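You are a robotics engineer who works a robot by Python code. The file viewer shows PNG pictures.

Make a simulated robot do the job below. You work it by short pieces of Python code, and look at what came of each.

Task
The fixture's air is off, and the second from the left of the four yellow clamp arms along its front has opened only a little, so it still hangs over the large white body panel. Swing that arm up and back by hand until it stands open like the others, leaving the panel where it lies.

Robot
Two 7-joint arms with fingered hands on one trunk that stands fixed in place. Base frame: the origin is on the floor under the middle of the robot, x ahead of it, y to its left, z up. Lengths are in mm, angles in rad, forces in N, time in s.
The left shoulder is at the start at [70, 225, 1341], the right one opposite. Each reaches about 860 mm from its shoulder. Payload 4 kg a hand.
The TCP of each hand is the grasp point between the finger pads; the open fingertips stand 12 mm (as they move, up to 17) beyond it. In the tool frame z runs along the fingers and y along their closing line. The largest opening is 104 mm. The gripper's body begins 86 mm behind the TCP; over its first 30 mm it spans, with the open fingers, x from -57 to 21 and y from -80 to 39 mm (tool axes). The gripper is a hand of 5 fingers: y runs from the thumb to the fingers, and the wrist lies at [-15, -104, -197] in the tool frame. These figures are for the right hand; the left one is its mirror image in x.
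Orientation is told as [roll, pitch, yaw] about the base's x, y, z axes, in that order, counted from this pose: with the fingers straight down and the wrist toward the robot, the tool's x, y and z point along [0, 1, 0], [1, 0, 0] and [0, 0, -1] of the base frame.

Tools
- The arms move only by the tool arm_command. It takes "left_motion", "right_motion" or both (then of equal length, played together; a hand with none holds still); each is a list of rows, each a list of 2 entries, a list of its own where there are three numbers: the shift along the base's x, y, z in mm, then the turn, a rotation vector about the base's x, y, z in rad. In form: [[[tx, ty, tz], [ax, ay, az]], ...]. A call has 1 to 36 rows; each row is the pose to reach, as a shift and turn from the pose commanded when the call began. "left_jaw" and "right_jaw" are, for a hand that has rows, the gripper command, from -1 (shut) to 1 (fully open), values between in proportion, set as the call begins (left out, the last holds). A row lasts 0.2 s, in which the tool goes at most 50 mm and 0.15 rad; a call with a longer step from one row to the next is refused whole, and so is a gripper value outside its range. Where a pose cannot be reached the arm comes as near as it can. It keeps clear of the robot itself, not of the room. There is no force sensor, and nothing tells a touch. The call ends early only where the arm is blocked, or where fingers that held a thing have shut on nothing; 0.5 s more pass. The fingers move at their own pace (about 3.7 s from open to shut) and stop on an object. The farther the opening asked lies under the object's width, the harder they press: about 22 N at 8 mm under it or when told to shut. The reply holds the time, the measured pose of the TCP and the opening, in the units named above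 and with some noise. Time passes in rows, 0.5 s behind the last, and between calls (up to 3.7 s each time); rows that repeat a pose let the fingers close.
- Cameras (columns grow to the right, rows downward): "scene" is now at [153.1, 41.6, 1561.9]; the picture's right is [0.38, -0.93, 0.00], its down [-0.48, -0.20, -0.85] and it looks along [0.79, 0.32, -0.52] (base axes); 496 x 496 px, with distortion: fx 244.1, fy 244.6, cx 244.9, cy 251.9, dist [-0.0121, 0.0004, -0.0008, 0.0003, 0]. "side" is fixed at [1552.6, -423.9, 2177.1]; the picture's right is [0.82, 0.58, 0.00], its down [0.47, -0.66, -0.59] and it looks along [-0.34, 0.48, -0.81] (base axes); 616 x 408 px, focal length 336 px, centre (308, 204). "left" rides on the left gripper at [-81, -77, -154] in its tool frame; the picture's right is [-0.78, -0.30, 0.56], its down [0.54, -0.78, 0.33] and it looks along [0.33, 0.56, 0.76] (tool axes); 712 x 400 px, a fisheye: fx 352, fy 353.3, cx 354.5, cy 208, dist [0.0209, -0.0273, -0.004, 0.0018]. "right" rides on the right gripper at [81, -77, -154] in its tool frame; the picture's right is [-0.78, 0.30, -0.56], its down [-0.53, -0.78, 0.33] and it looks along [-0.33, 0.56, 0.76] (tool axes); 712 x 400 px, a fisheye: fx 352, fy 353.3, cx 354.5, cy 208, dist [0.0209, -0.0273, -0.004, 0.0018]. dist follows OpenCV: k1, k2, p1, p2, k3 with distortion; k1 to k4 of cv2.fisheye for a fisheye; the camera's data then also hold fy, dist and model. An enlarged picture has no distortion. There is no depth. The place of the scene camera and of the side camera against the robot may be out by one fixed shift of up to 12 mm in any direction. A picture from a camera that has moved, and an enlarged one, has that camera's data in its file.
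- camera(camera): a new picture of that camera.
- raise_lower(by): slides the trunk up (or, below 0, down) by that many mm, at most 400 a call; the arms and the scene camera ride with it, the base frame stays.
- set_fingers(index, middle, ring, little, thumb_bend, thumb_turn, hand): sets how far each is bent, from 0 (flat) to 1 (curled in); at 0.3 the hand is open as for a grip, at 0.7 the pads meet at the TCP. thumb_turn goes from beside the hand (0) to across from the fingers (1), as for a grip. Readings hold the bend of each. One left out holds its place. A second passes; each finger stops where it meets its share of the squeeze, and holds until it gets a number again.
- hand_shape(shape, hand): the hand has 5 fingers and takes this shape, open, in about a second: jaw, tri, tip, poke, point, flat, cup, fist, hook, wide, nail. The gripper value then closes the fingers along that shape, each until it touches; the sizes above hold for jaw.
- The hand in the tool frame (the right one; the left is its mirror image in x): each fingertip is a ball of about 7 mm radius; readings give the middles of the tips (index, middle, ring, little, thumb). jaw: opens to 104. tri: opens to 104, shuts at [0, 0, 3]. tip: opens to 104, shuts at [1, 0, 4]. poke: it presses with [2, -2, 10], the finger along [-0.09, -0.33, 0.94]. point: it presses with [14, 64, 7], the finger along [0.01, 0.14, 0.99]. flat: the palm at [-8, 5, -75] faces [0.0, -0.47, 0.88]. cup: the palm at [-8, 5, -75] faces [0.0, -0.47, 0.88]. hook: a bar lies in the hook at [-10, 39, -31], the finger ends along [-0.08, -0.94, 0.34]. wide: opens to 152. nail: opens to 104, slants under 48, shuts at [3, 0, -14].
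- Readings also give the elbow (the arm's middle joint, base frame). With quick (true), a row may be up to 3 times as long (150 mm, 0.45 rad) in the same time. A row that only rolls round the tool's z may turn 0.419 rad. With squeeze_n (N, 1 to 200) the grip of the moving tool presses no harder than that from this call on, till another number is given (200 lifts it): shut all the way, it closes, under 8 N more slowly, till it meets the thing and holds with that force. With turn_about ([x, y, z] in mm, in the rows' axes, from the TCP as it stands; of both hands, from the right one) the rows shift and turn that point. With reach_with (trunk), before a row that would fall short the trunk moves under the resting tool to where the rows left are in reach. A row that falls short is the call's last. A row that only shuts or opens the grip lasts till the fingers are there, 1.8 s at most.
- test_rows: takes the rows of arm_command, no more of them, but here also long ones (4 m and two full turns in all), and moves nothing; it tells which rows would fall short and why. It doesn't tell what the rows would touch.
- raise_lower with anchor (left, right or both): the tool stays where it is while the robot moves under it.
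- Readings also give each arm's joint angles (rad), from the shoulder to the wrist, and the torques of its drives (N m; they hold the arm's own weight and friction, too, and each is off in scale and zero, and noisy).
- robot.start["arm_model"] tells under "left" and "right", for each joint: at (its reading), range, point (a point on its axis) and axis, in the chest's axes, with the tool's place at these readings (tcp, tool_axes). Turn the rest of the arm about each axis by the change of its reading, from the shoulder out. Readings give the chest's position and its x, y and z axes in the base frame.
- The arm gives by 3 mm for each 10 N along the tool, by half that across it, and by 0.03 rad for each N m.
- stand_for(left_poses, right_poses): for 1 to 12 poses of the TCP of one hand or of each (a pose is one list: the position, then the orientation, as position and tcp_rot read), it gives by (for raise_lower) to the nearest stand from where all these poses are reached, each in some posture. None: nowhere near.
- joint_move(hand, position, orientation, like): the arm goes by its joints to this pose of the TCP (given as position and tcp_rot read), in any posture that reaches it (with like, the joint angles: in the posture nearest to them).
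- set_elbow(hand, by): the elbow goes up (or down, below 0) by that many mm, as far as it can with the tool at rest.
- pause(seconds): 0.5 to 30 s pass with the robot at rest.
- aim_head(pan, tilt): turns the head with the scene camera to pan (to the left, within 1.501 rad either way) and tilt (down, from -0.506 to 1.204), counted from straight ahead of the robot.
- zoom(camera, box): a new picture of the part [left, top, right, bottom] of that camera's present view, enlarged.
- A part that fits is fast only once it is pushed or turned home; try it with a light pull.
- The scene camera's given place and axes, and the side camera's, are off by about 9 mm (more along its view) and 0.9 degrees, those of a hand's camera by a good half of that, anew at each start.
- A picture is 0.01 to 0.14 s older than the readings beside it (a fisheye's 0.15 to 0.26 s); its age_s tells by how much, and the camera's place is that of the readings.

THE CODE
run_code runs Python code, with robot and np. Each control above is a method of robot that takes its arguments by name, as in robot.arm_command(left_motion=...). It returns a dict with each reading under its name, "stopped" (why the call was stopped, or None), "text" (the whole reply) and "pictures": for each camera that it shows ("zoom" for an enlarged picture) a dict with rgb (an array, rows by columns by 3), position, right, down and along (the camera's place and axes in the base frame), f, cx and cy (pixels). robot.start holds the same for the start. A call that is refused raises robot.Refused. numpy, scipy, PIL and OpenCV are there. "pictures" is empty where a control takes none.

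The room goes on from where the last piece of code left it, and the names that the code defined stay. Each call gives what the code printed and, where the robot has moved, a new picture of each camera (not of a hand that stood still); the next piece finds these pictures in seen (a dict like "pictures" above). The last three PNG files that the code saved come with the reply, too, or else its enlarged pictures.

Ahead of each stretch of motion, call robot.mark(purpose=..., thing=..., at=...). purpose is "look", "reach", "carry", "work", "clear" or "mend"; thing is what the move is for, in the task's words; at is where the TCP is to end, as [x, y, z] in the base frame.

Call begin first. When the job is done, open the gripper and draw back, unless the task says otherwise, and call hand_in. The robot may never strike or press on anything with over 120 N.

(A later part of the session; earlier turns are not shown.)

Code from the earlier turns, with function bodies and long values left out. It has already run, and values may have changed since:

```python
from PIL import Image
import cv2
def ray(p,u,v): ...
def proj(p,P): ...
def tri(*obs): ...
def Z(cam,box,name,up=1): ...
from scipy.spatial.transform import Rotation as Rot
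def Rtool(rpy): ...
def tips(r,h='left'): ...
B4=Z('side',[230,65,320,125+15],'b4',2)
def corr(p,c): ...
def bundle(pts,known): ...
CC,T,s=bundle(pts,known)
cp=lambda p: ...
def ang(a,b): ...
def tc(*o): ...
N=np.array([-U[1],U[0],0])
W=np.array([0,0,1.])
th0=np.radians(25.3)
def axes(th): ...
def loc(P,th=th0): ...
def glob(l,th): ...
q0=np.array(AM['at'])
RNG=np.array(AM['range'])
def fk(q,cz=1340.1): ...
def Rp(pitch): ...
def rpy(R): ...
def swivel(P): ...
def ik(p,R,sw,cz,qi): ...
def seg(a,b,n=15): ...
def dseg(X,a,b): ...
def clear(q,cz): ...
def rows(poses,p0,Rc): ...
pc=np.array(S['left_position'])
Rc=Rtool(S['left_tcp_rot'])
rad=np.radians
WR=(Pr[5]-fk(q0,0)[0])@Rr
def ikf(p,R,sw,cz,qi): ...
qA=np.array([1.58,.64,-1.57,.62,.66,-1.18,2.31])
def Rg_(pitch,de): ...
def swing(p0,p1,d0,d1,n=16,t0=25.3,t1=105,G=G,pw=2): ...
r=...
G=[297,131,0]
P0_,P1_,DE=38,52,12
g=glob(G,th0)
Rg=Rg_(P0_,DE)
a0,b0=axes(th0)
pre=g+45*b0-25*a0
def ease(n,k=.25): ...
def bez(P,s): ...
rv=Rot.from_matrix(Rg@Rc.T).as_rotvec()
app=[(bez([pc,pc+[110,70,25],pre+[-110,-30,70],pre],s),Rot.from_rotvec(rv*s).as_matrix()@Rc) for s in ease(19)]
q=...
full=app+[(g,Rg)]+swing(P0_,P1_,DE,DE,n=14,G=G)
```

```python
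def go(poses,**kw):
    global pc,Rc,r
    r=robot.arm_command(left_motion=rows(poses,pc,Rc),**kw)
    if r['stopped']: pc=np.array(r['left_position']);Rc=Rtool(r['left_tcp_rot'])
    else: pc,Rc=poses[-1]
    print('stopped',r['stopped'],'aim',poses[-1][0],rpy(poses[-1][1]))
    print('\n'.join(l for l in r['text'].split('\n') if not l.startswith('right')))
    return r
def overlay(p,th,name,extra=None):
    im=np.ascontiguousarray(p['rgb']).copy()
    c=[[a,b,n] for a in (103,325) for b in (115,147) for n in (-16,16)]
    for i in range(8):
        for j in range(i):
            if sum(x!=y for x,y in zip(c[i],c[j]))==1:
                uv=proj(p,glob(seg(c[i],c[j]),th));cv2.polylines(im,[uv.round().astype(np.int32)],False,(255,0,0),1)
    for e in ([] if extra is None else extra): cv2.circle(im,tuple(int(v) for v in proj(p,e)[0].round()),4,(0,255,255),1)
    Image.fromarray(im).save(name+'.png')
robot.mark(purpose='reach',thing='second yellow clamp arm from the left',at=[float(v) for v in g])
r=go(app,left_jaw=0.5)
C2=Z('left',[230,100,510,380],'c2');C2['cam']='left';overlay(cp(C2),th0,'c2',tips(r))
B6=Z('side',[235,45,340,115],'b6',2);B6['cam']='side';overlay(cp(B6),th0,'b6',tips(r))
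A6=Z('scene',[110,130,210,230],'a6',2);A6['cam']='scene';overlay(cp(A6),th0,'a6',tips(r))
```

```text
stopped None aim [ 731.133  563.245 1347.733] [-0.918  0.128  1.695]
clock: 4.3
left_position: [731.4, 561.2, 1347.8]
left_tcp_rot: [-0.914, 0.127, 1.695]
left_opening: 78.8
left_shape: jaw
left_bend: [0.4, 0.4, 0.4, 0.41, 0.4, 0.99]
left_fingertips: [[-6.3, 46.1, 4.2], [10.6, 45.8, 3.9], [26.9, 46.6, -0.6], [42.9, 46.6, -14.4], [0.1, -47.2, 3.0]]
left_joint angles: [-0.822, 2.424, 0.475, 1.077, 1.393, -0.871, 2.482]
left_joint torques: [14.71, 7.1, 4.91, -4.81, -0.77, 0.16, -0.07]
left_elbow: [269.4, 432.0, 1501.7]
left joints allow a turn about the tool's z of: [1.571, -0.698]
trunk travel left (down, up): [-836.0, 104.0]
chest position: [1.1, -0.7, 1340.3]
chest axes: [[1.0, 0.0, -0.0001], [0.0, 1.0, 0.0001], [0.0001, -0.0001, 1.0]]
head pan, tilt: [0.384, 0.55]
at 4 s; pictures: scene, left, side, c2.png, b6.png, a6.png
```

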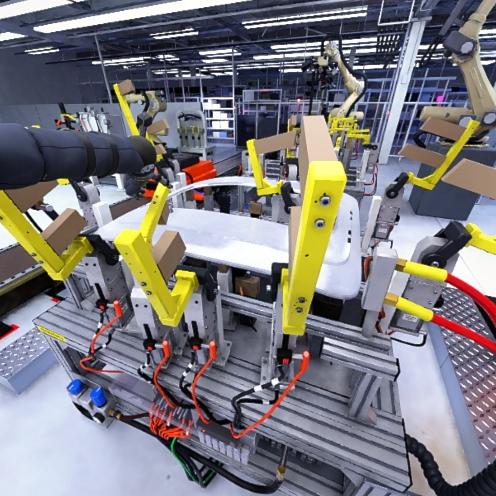

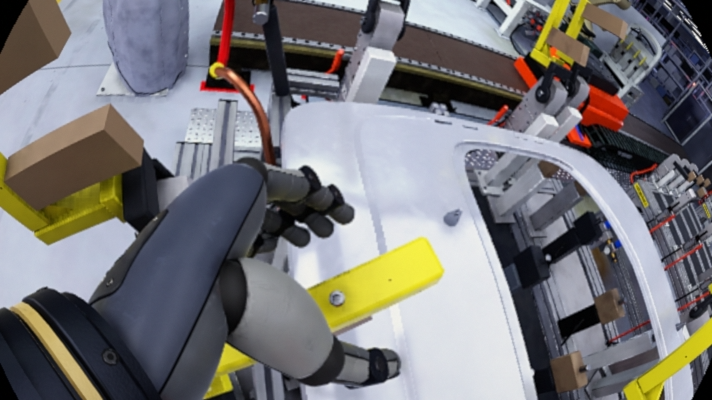

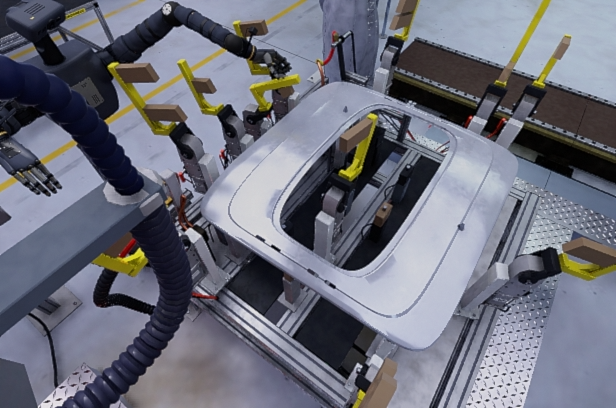

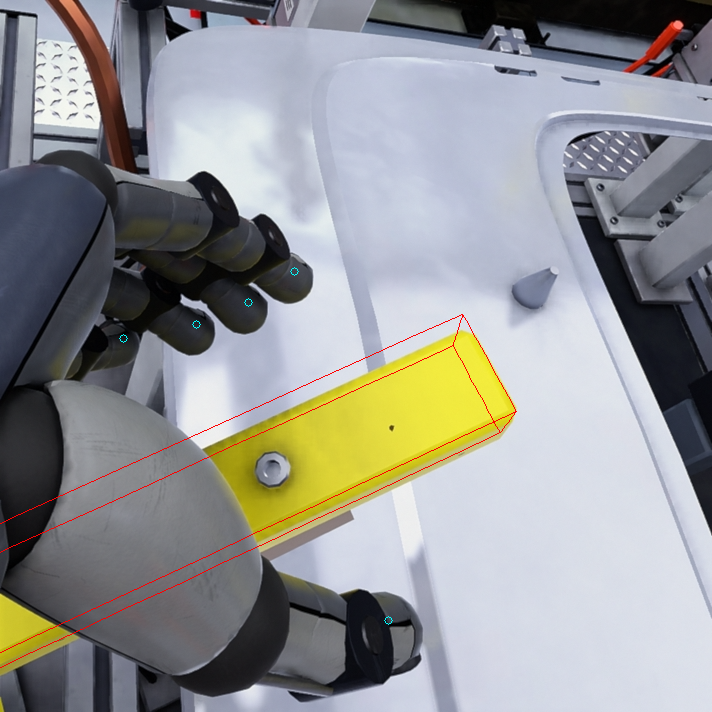

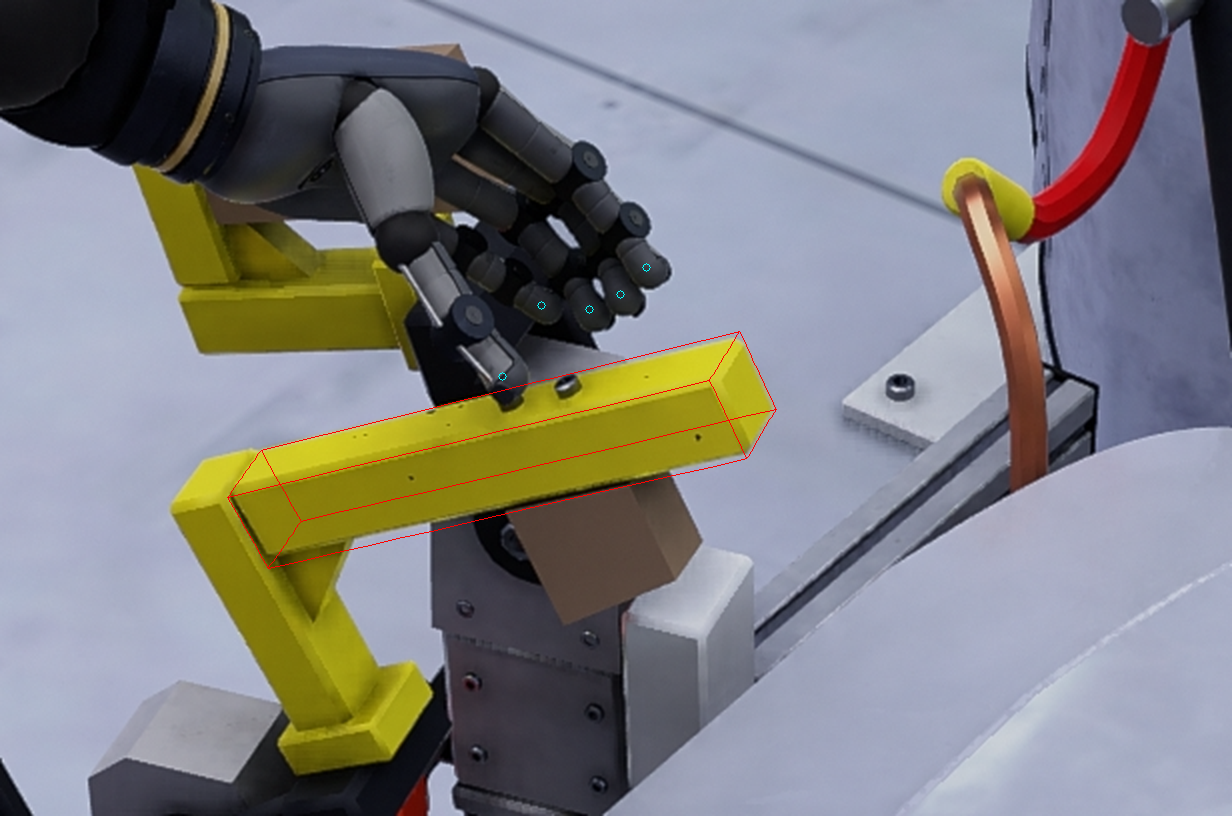

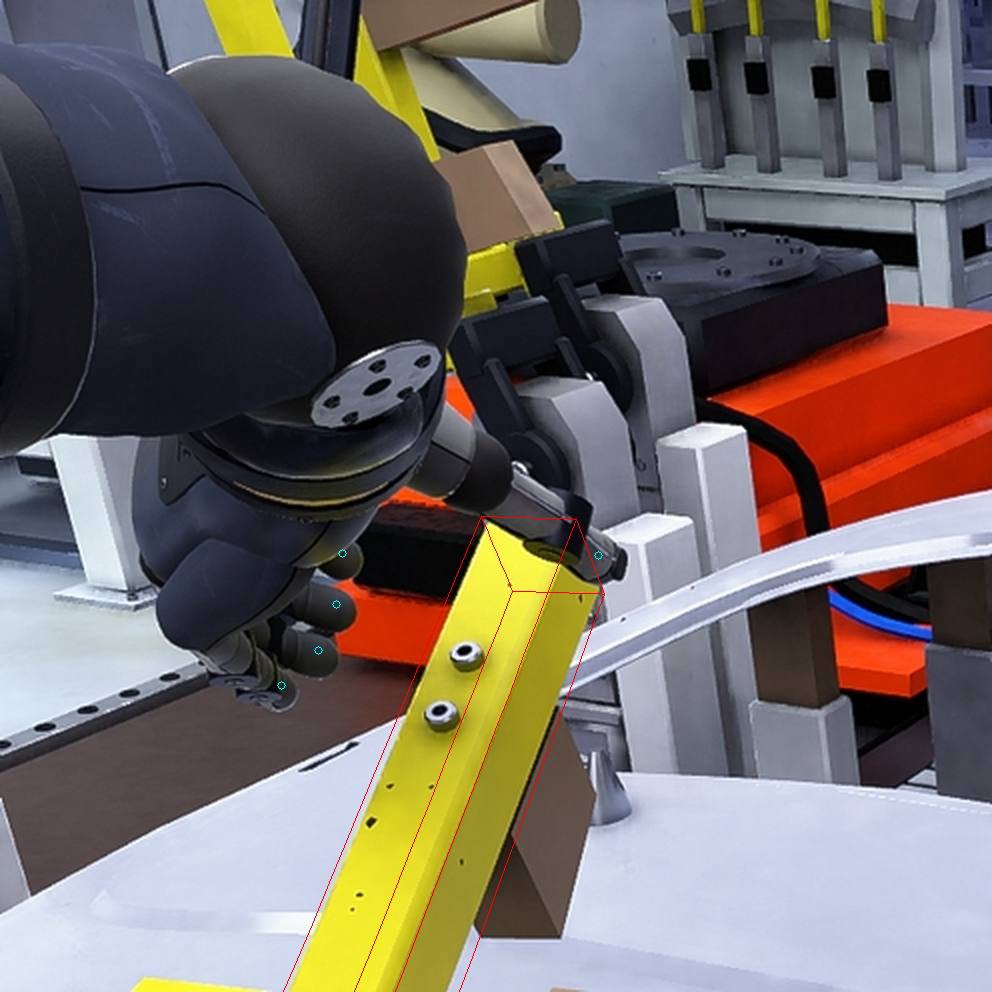

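```python
G=[297,131,-0.5];g=glob(G,th0)
ps=[(pre+(g-pre)*s,Rg) for s in (.3,.65,.9,1,1)]
print(robot.test_rows(left_motion=rows(ps+swing(P0_,P1_,DE,DE,n=20,G=G),pc,Rc))['text'])
r=go(ps,left_jaw=-0.65)
print(loc(tips(r)).round(1))
def look(th,bl=[230,100,510,380],bs=[235,45,340,115],ba=[110,130,210,230]):
    global C2,B6,A6
    C2=Z('left',bl,'c2');C2['cam']='left';overlay(cp(C2),th,'c2',tips(r))
    B6=Z('side',bs,'b6',2);B6['cam']='side';overlay(cp(B6),th,'b6',tips(r))
    A6=Z('scene',ba,'a6',2);A6['cam']='scene';overlay(cp(A6),th,'a6',tips(r))
look(th0)
```

```text
every row is in reach
left fingertips at the last pose, as now bent (base frame): [[372.0, 501.0, 1319.0], [359.0, 497.0, 1308.0], [344.0, 495.0, 1301.0], [323.0, 492.0, 1302.0], [381.0, 409.0, 1331.0]]
stopped None aim [ 771.366  574.717 1317.733] [-0.918  0.128  1.695]
clock: 5.8
left_position: [769.8, 575.1, 1316.8]
left_tcp_rot: [-0.915, 0.125, 1.694]
left_opening: 28.5
left_shape: jaw
left_bend: [0.62, 0.61, 0.62, 0.64, 0.57, 1.0]
left_fingertips: [[-6.5, 17.9, 2.9], [10.5, 18.2, 2.6], [27.8, 18.1, 0.4], [43.9, 17.2, -12.0], [-0.2, -22.4, 1.8]]
left_joint angles: [-1.035, 2.499, 0.548, 0.803, 1.491, -0.801, 2.367]
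left_joint torques: [16.54, 6.87, 4.69, -3.97, -0.3, 0.72, -0.01]
left_elbow: [313.0, 411.7, 1464.5]
left joints allow a turn about the tool's z of: [1.396, -0.175]
trunk travel left (down, up): [-836.0, 104.0]
chest position: [0.1, 1.0, 1341.7]
chest axes: [[1.0, 0.0003, -0.0003], [-0.0003, 1.0, -0.0006], [0.0003, 0.0006, 1.0]]
head pan, tilt: [0.384, 0.55]
[[304.1 127.8  17.2]
 [288.8 120.5  17.6]
 [272.4 114.7  18. ]
 [252.5 118.5  19.8]
 [294.2 133.4 -22. ]]
at 6 s; pictures: scene, left, side, c2.png, b6.png, a6.png
```

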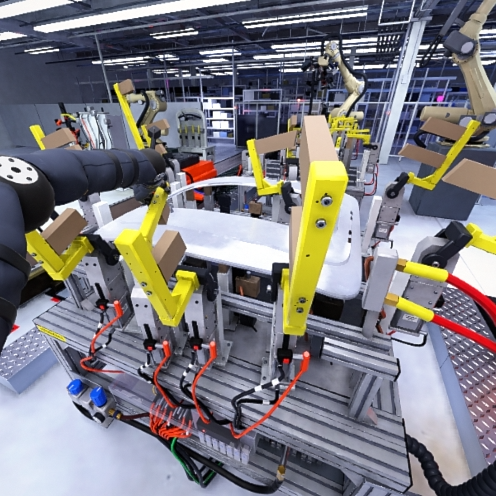

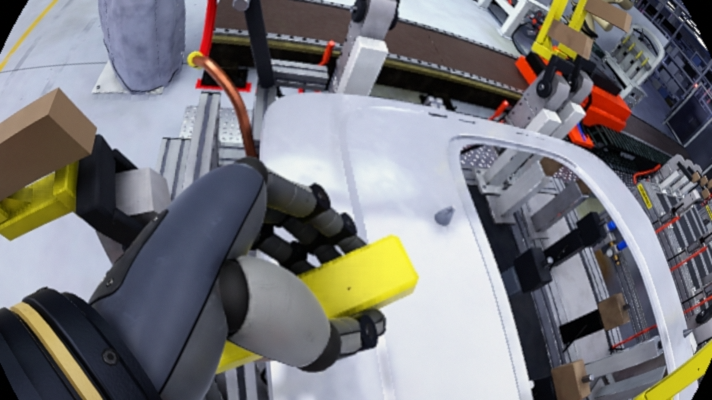

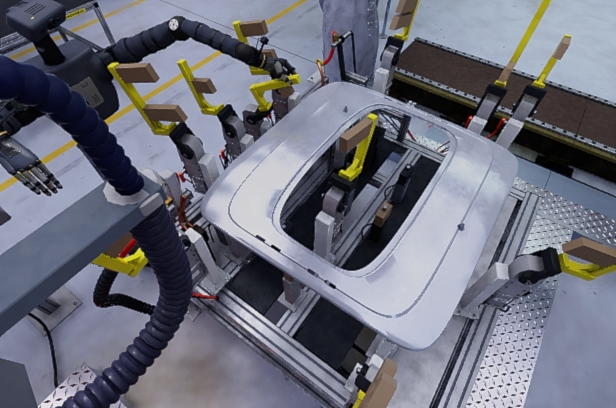

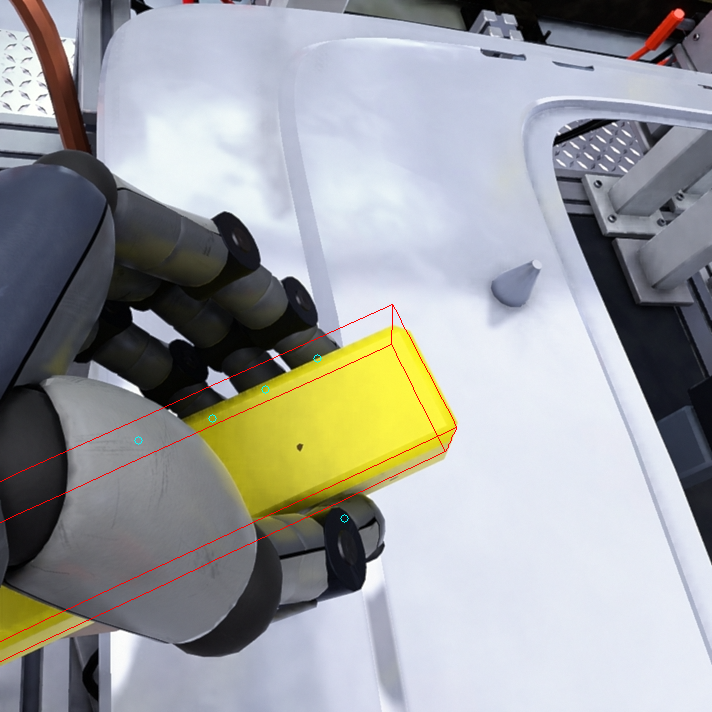

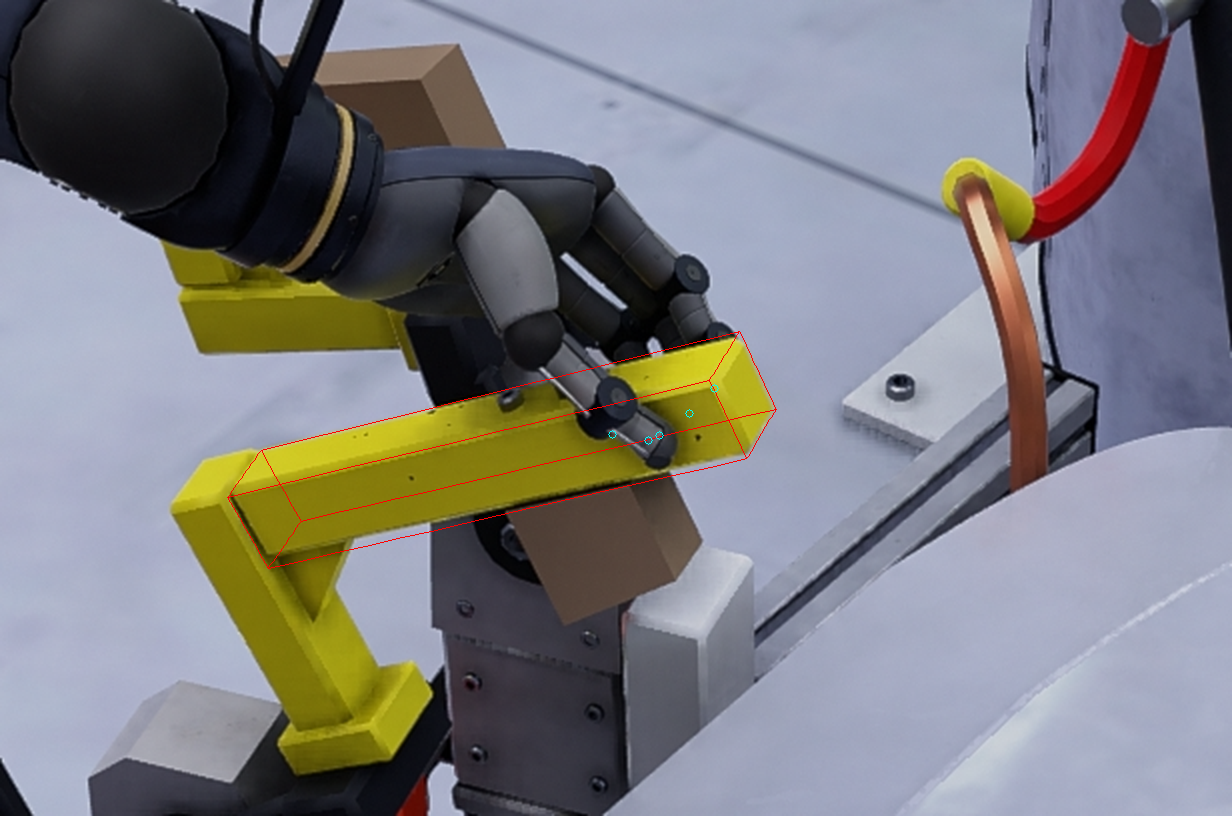

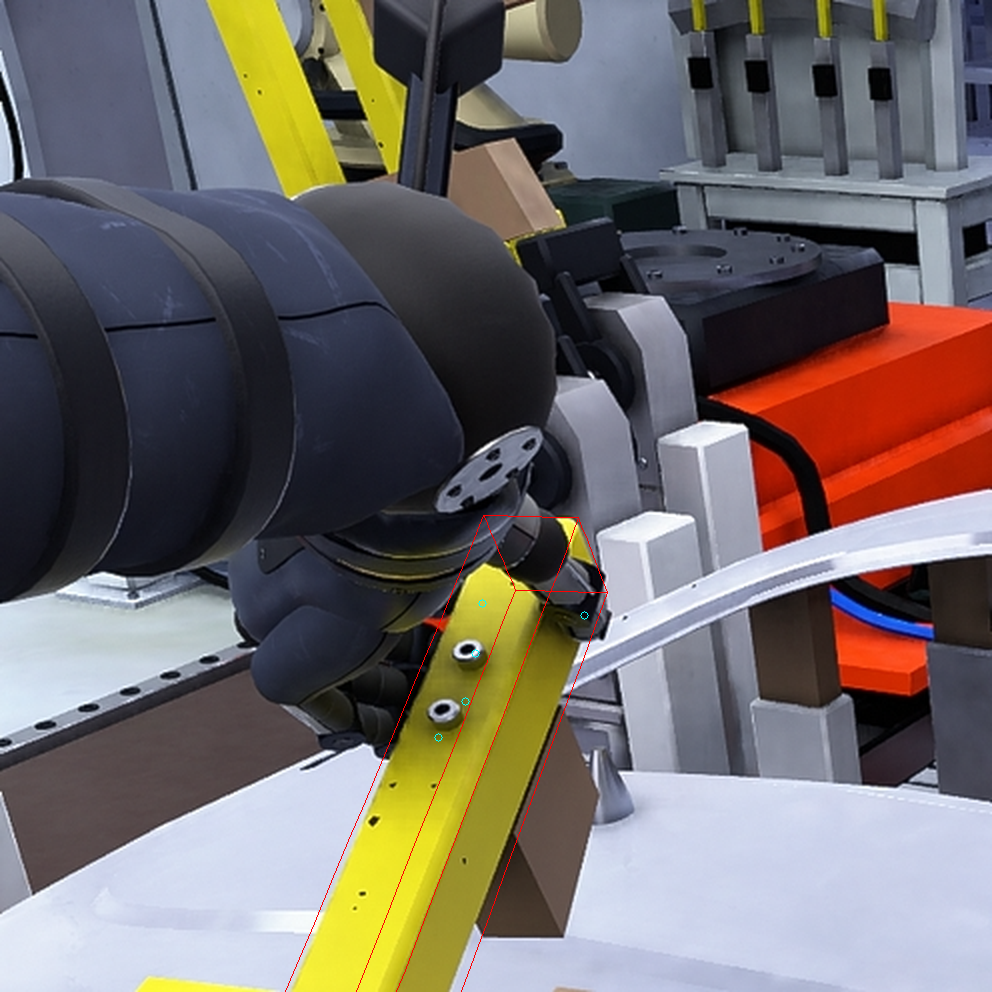

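```python
G=[297,131,-1.5]
def at(t,G_=None):
    s=(t-25.3)/79.7
    return glob(G if G_ is None else G_,rad(t)),Rg_(P0_+(P1_-P0_)*s**2,DE)
robot.mark(purpose='work',thing='second yellow clamp arm from the left',at=[float(v) for v in at(105)[0]])
r=go([at(t) for t in (26.5,28.5,31.5,35,38.5,42,45.5,49,52,54)])
print(loc(tips(r),rad(54)).round(1))
look(rad(54),bs=[205,20,340,120],ba=[80,130,210,260])
```

```text
stopped stopped in row 7 (left hand): the held thing left the tool; the commanded pose is now the measured one aim [ 633.713  532.638 1389.651] [-0.887  0.134  1.699]
clock: 8.1
left_position: [692.5, 551.5, 1370.2]
left_tcp_rot: [-0.907, 0.13, 1.695]
left_opening: 19.5
left_shape: jaw
left_bend: [0.63, 0.63, 0.63, 0.63, 0.62, 1.0]
left_fingertips: [[-5.7, 15.6, 4.2], [10.2, 16.7, 4.0], [26.9, 17.3, -0.1], [42.9, 19.1, -12.3], [-0.4, -17.3, 2.0]]
left_joint angles: [-0.684, 2.334, 0.504, 1.258, 1.304, -0.984, 2.508]
left_joint torques: [13.45, 7.79, 5.89, -4.05, -0.72, 0.23, -0.07]
left_elbow: [232.3, 457.8, 1512.3]
left joints allow a turn about the tool's z of: [1.745, -1.047]
trunk travel left (down, up): [-836.0, 104.0]
chest position: [-0.9, 1.2, 1340.9]
chest axes: [[1.0, 0.0001, 0.0005], [-0.0001, 1.0, -0.0002], [-0.0005, 0.0002, 1.0]]
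head pan, tilt: [0.384, 0.55]
stopped in row 7 (left hand): the held thing left the tool; the commanded pose is now the measured one
[[322.9  62.   14.2]
 [307.   62.7  15.3]
 [290.5  67.4  16.7]
 [275.1  79.6  21.1]
 [318.   71.3 -17.6]]
at 8 s; pictures: scene, left, side, c2.png, b6.png, a6.png
```

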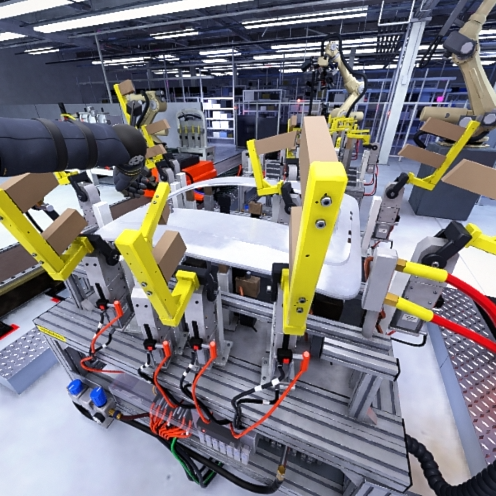

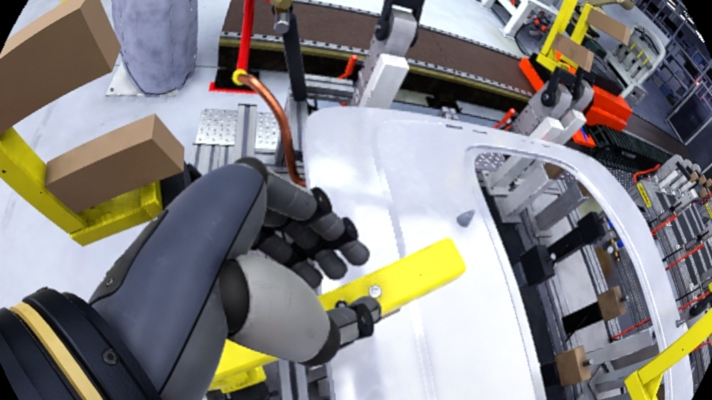

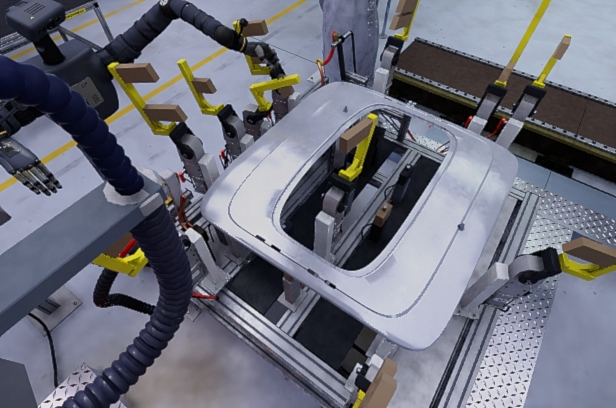

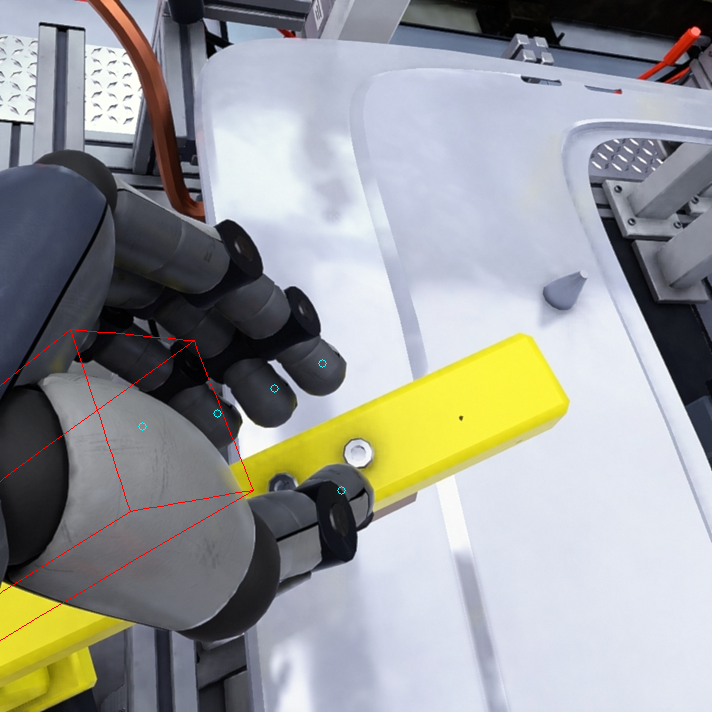

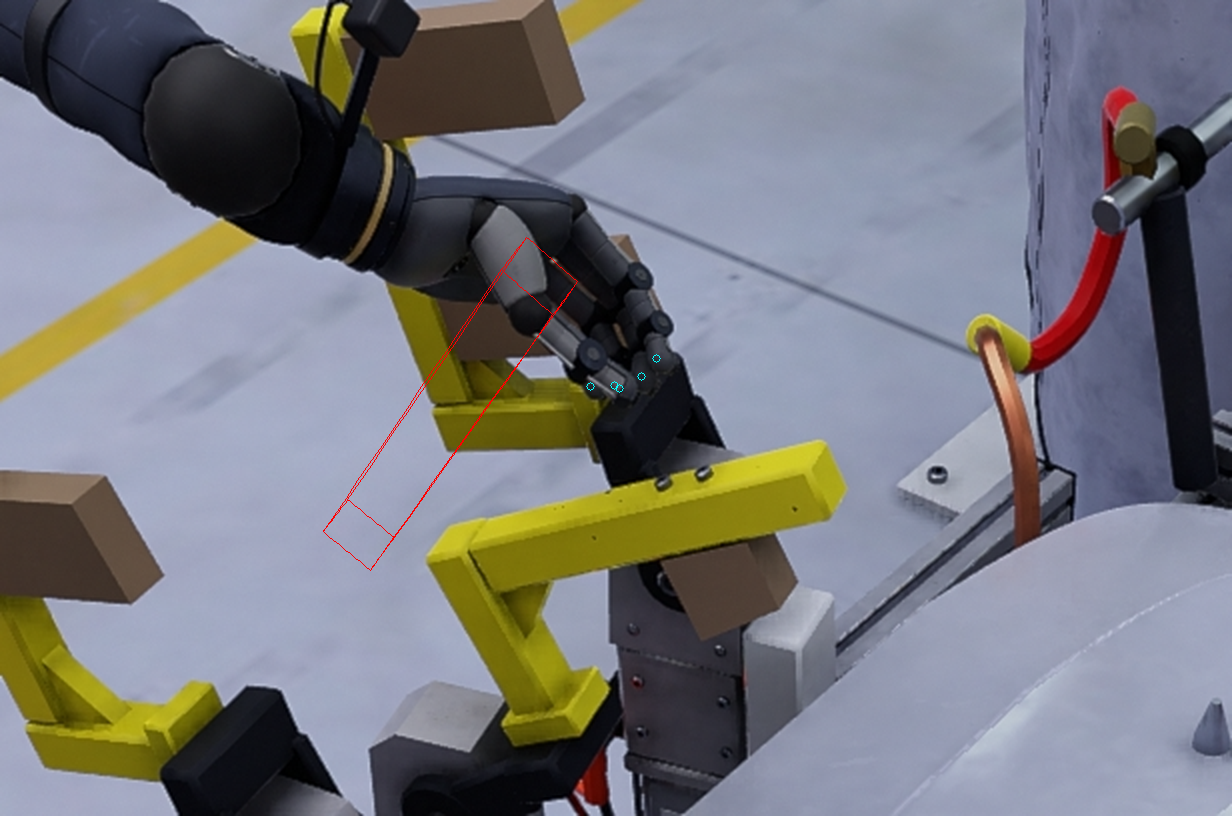

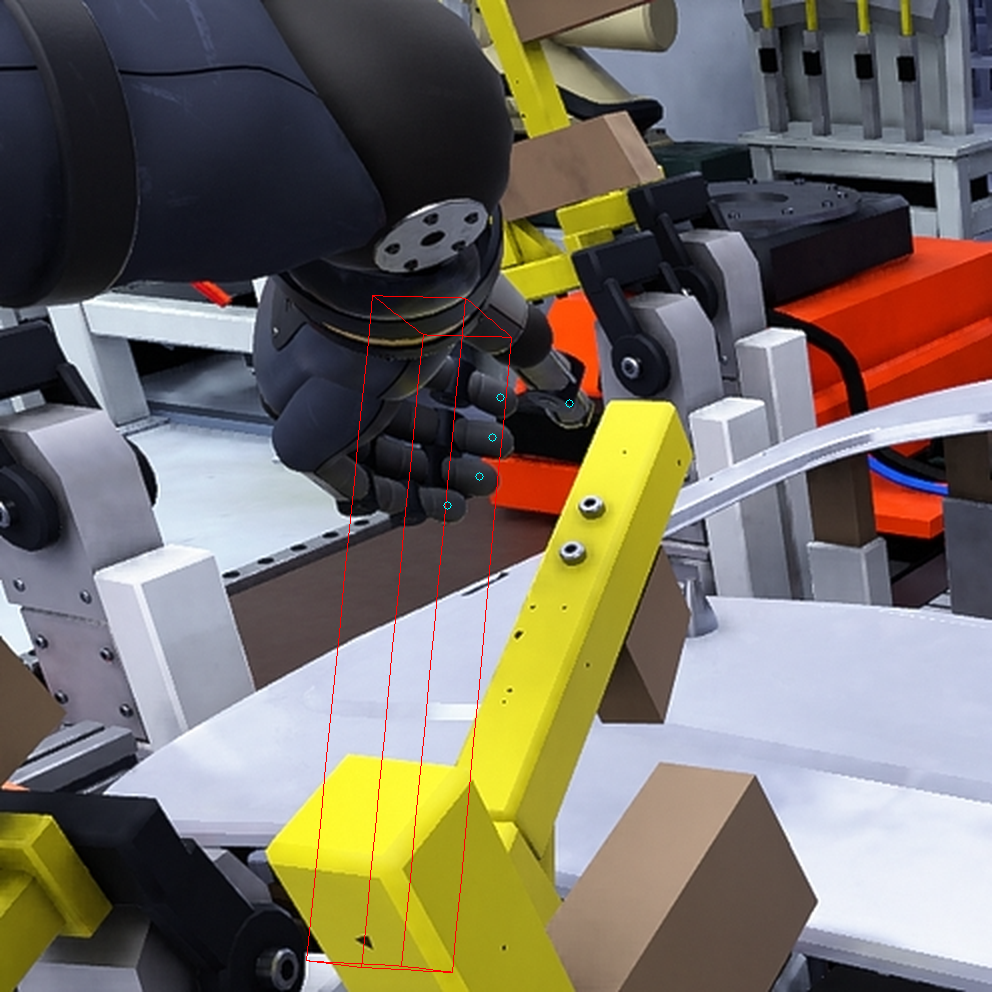

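```python
def angle_from(p,u,v,l):
    ts=np.arange(15,115,.05);P=np.array([glob(l,rad(t)) for t in ts]);e=np.linalg.norm(proj(cp(p),P)-[u,v],axis=1);return round(ts[e.argmin()],2),round(e.min(),1)
print(angle_from(B6,703,472,loc(T['b1'])),angle_from(B6,823,439,loc(T['tipTL'])))
B7=Z('side',[230,65,320,140],'b7',2);B7['cam']='side'
Image.fromarray(((B7['rgb'].astype(int)+B4['rgb'])//2).astype(np.uint8)).save('b7.png')
B8=Z('side',[225,20,300,85],'b8',2);B8['cam']='side'
A8=Z('scene',[100,140,180,220],'a8',2);A8['cam']='scene'
r_slip=r
```

```text
(np.float64(25.4), np.float64(0.7)) (np.float64(25.4), np.float64(1.2))
at 8 s; pictures: b7.png, b8.png, a8.png
```

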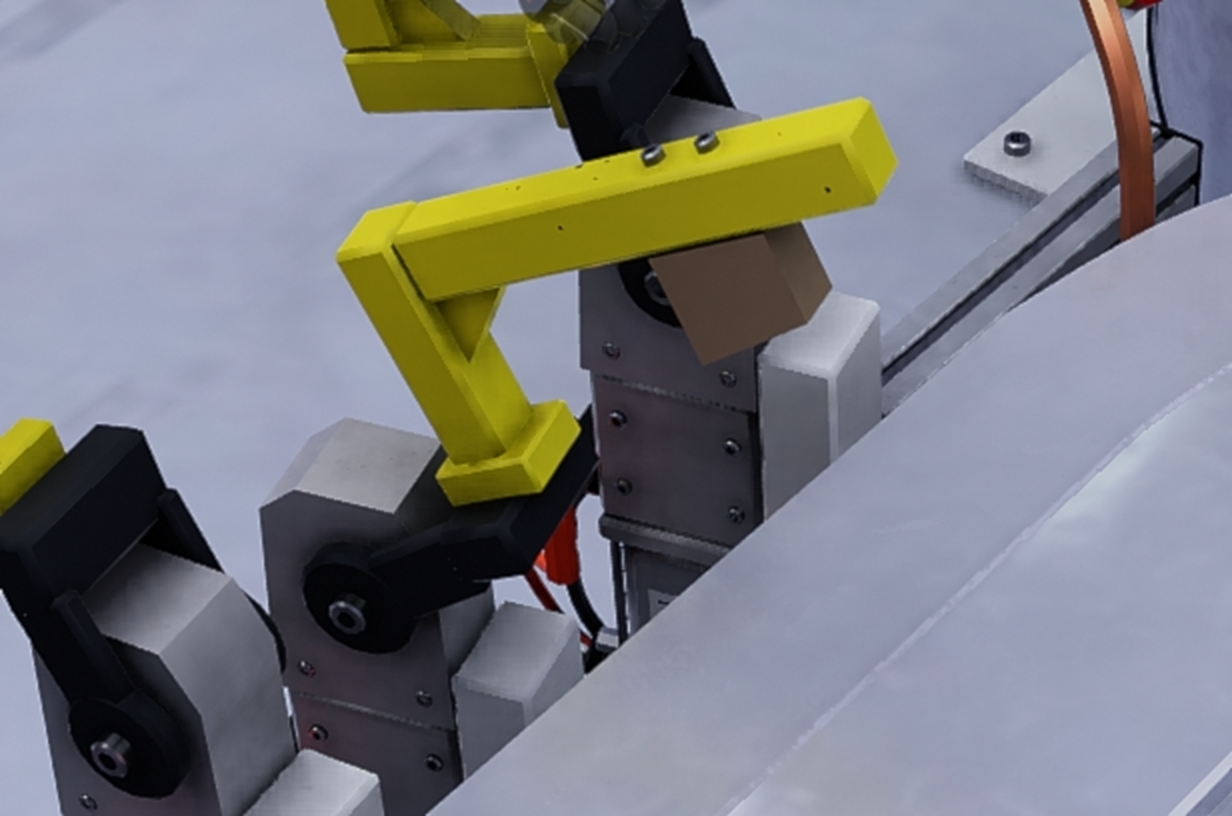

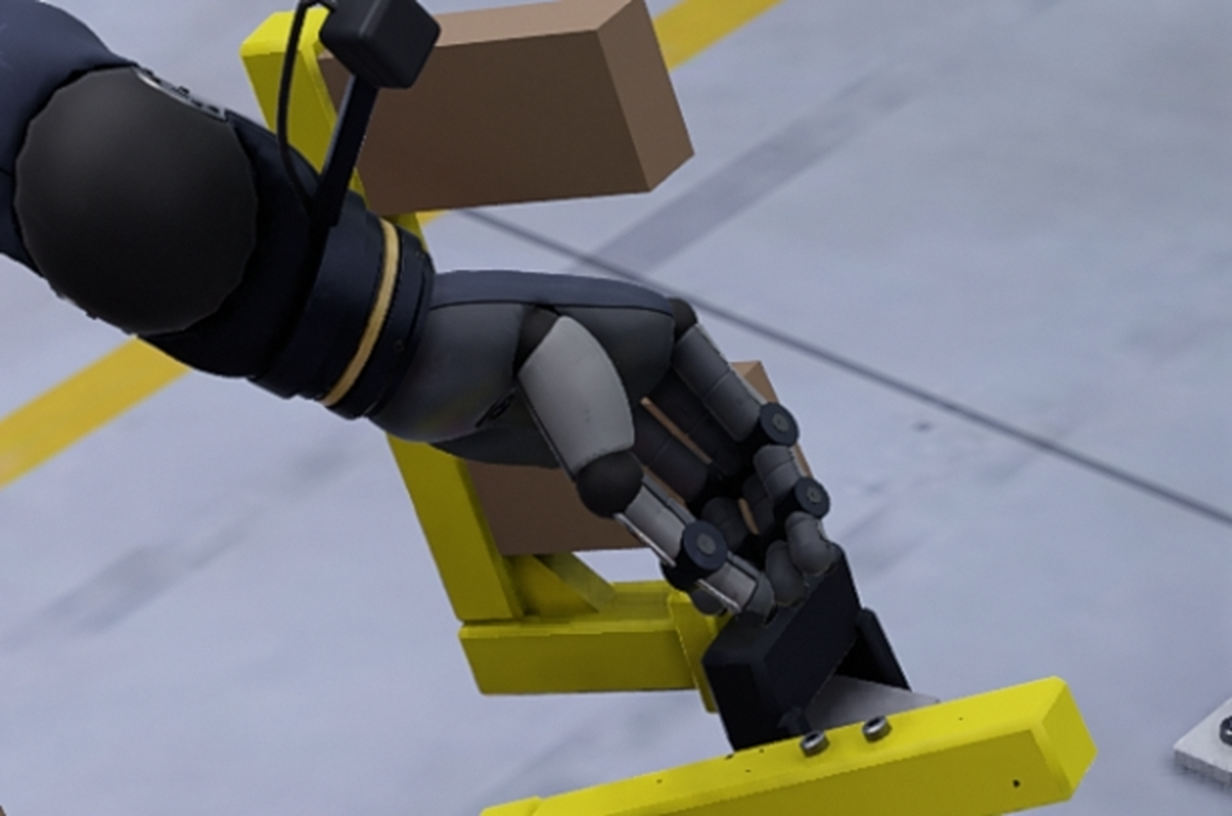

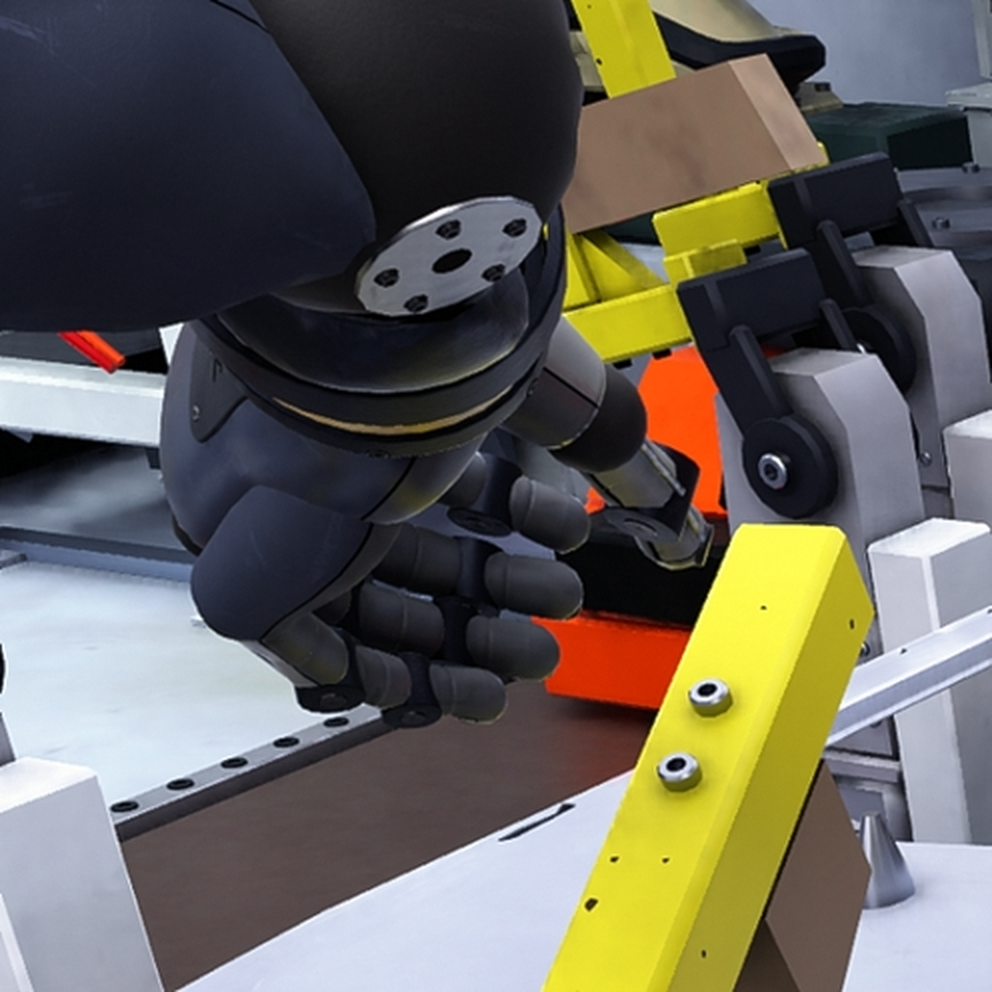

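```python
robot.mark(purpose='mend',thing='second yellow clamp arm from the left',at=[790.,545.,1305.])
r=robot.hand_shape(shape='hook',hand='left')
print('\n'.join(l for l in r['text'].split('\n') if not l.startswith('right')))
r_hook=r
B9=Z('side',[225,20,300,85],'b9',2);B9['cam']='side'
A9=Z('scene',[100,140,180,220],'a9',2);A9['cam']='scene'
C9=Z('left',[170,90,450,370],'c9');C9['cam']='left'
for p in (B9,A9,C9): print(proj(cp(p),tips(r)).round())
```

```text
clock: 9.7
left_position: [694.8, 551.3, 1369.8]
left_tcp_rot: [-0.907, 0.13, 1.695]
left_opening: 40.0
left_shape: hook
left_bend: [0.56, 0.5, 0.56, 0.63, 0.74, 0.17]
left_fingertips: [[-7.6, 35.1, -14.9], [9.3, 38.7, -9.4], [27.9, 33.7, -14.8], [47.9, 24.7, -28.1], [-49.8, 48.7, -43.1]]
left_joint angles: [-0.684, 2.334, 0.504, 1.258, 1.304, -0.984, 2.508]
left_joint torques: [13.15, 8.39, 5.88, -4.07, -0.77, 0.22, -0.11]
left_elbow: [232.3, 457.8, 1512.3]
trunk travel left (down, up): [-836.0, 104.0]
chest position: [-0.0, -0.4, 1341.5]
chest axes: [[1.0, 0.0, -0.0002], [0.0, 1.0, 0.0], [0.0002, 0.0, 1.0]]
head pan, tilt: [0.384, 0.55]
[[803. 483.]
 [793. 523.]
 [746. 549.]
 [676. 562.]
 [835. 319.]]
[[437. 479.]
 [433. 560.]
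 [424. 628.]
 [405. 689.]
 [320. 250.]]
[[441. 302.]
 [402. 331.]
 [343. 374.]
 [260. 428.]
 [494. 113.]]
at 10 s; pictures: scene, left, side, b9.png, a9.png, c9.png
```

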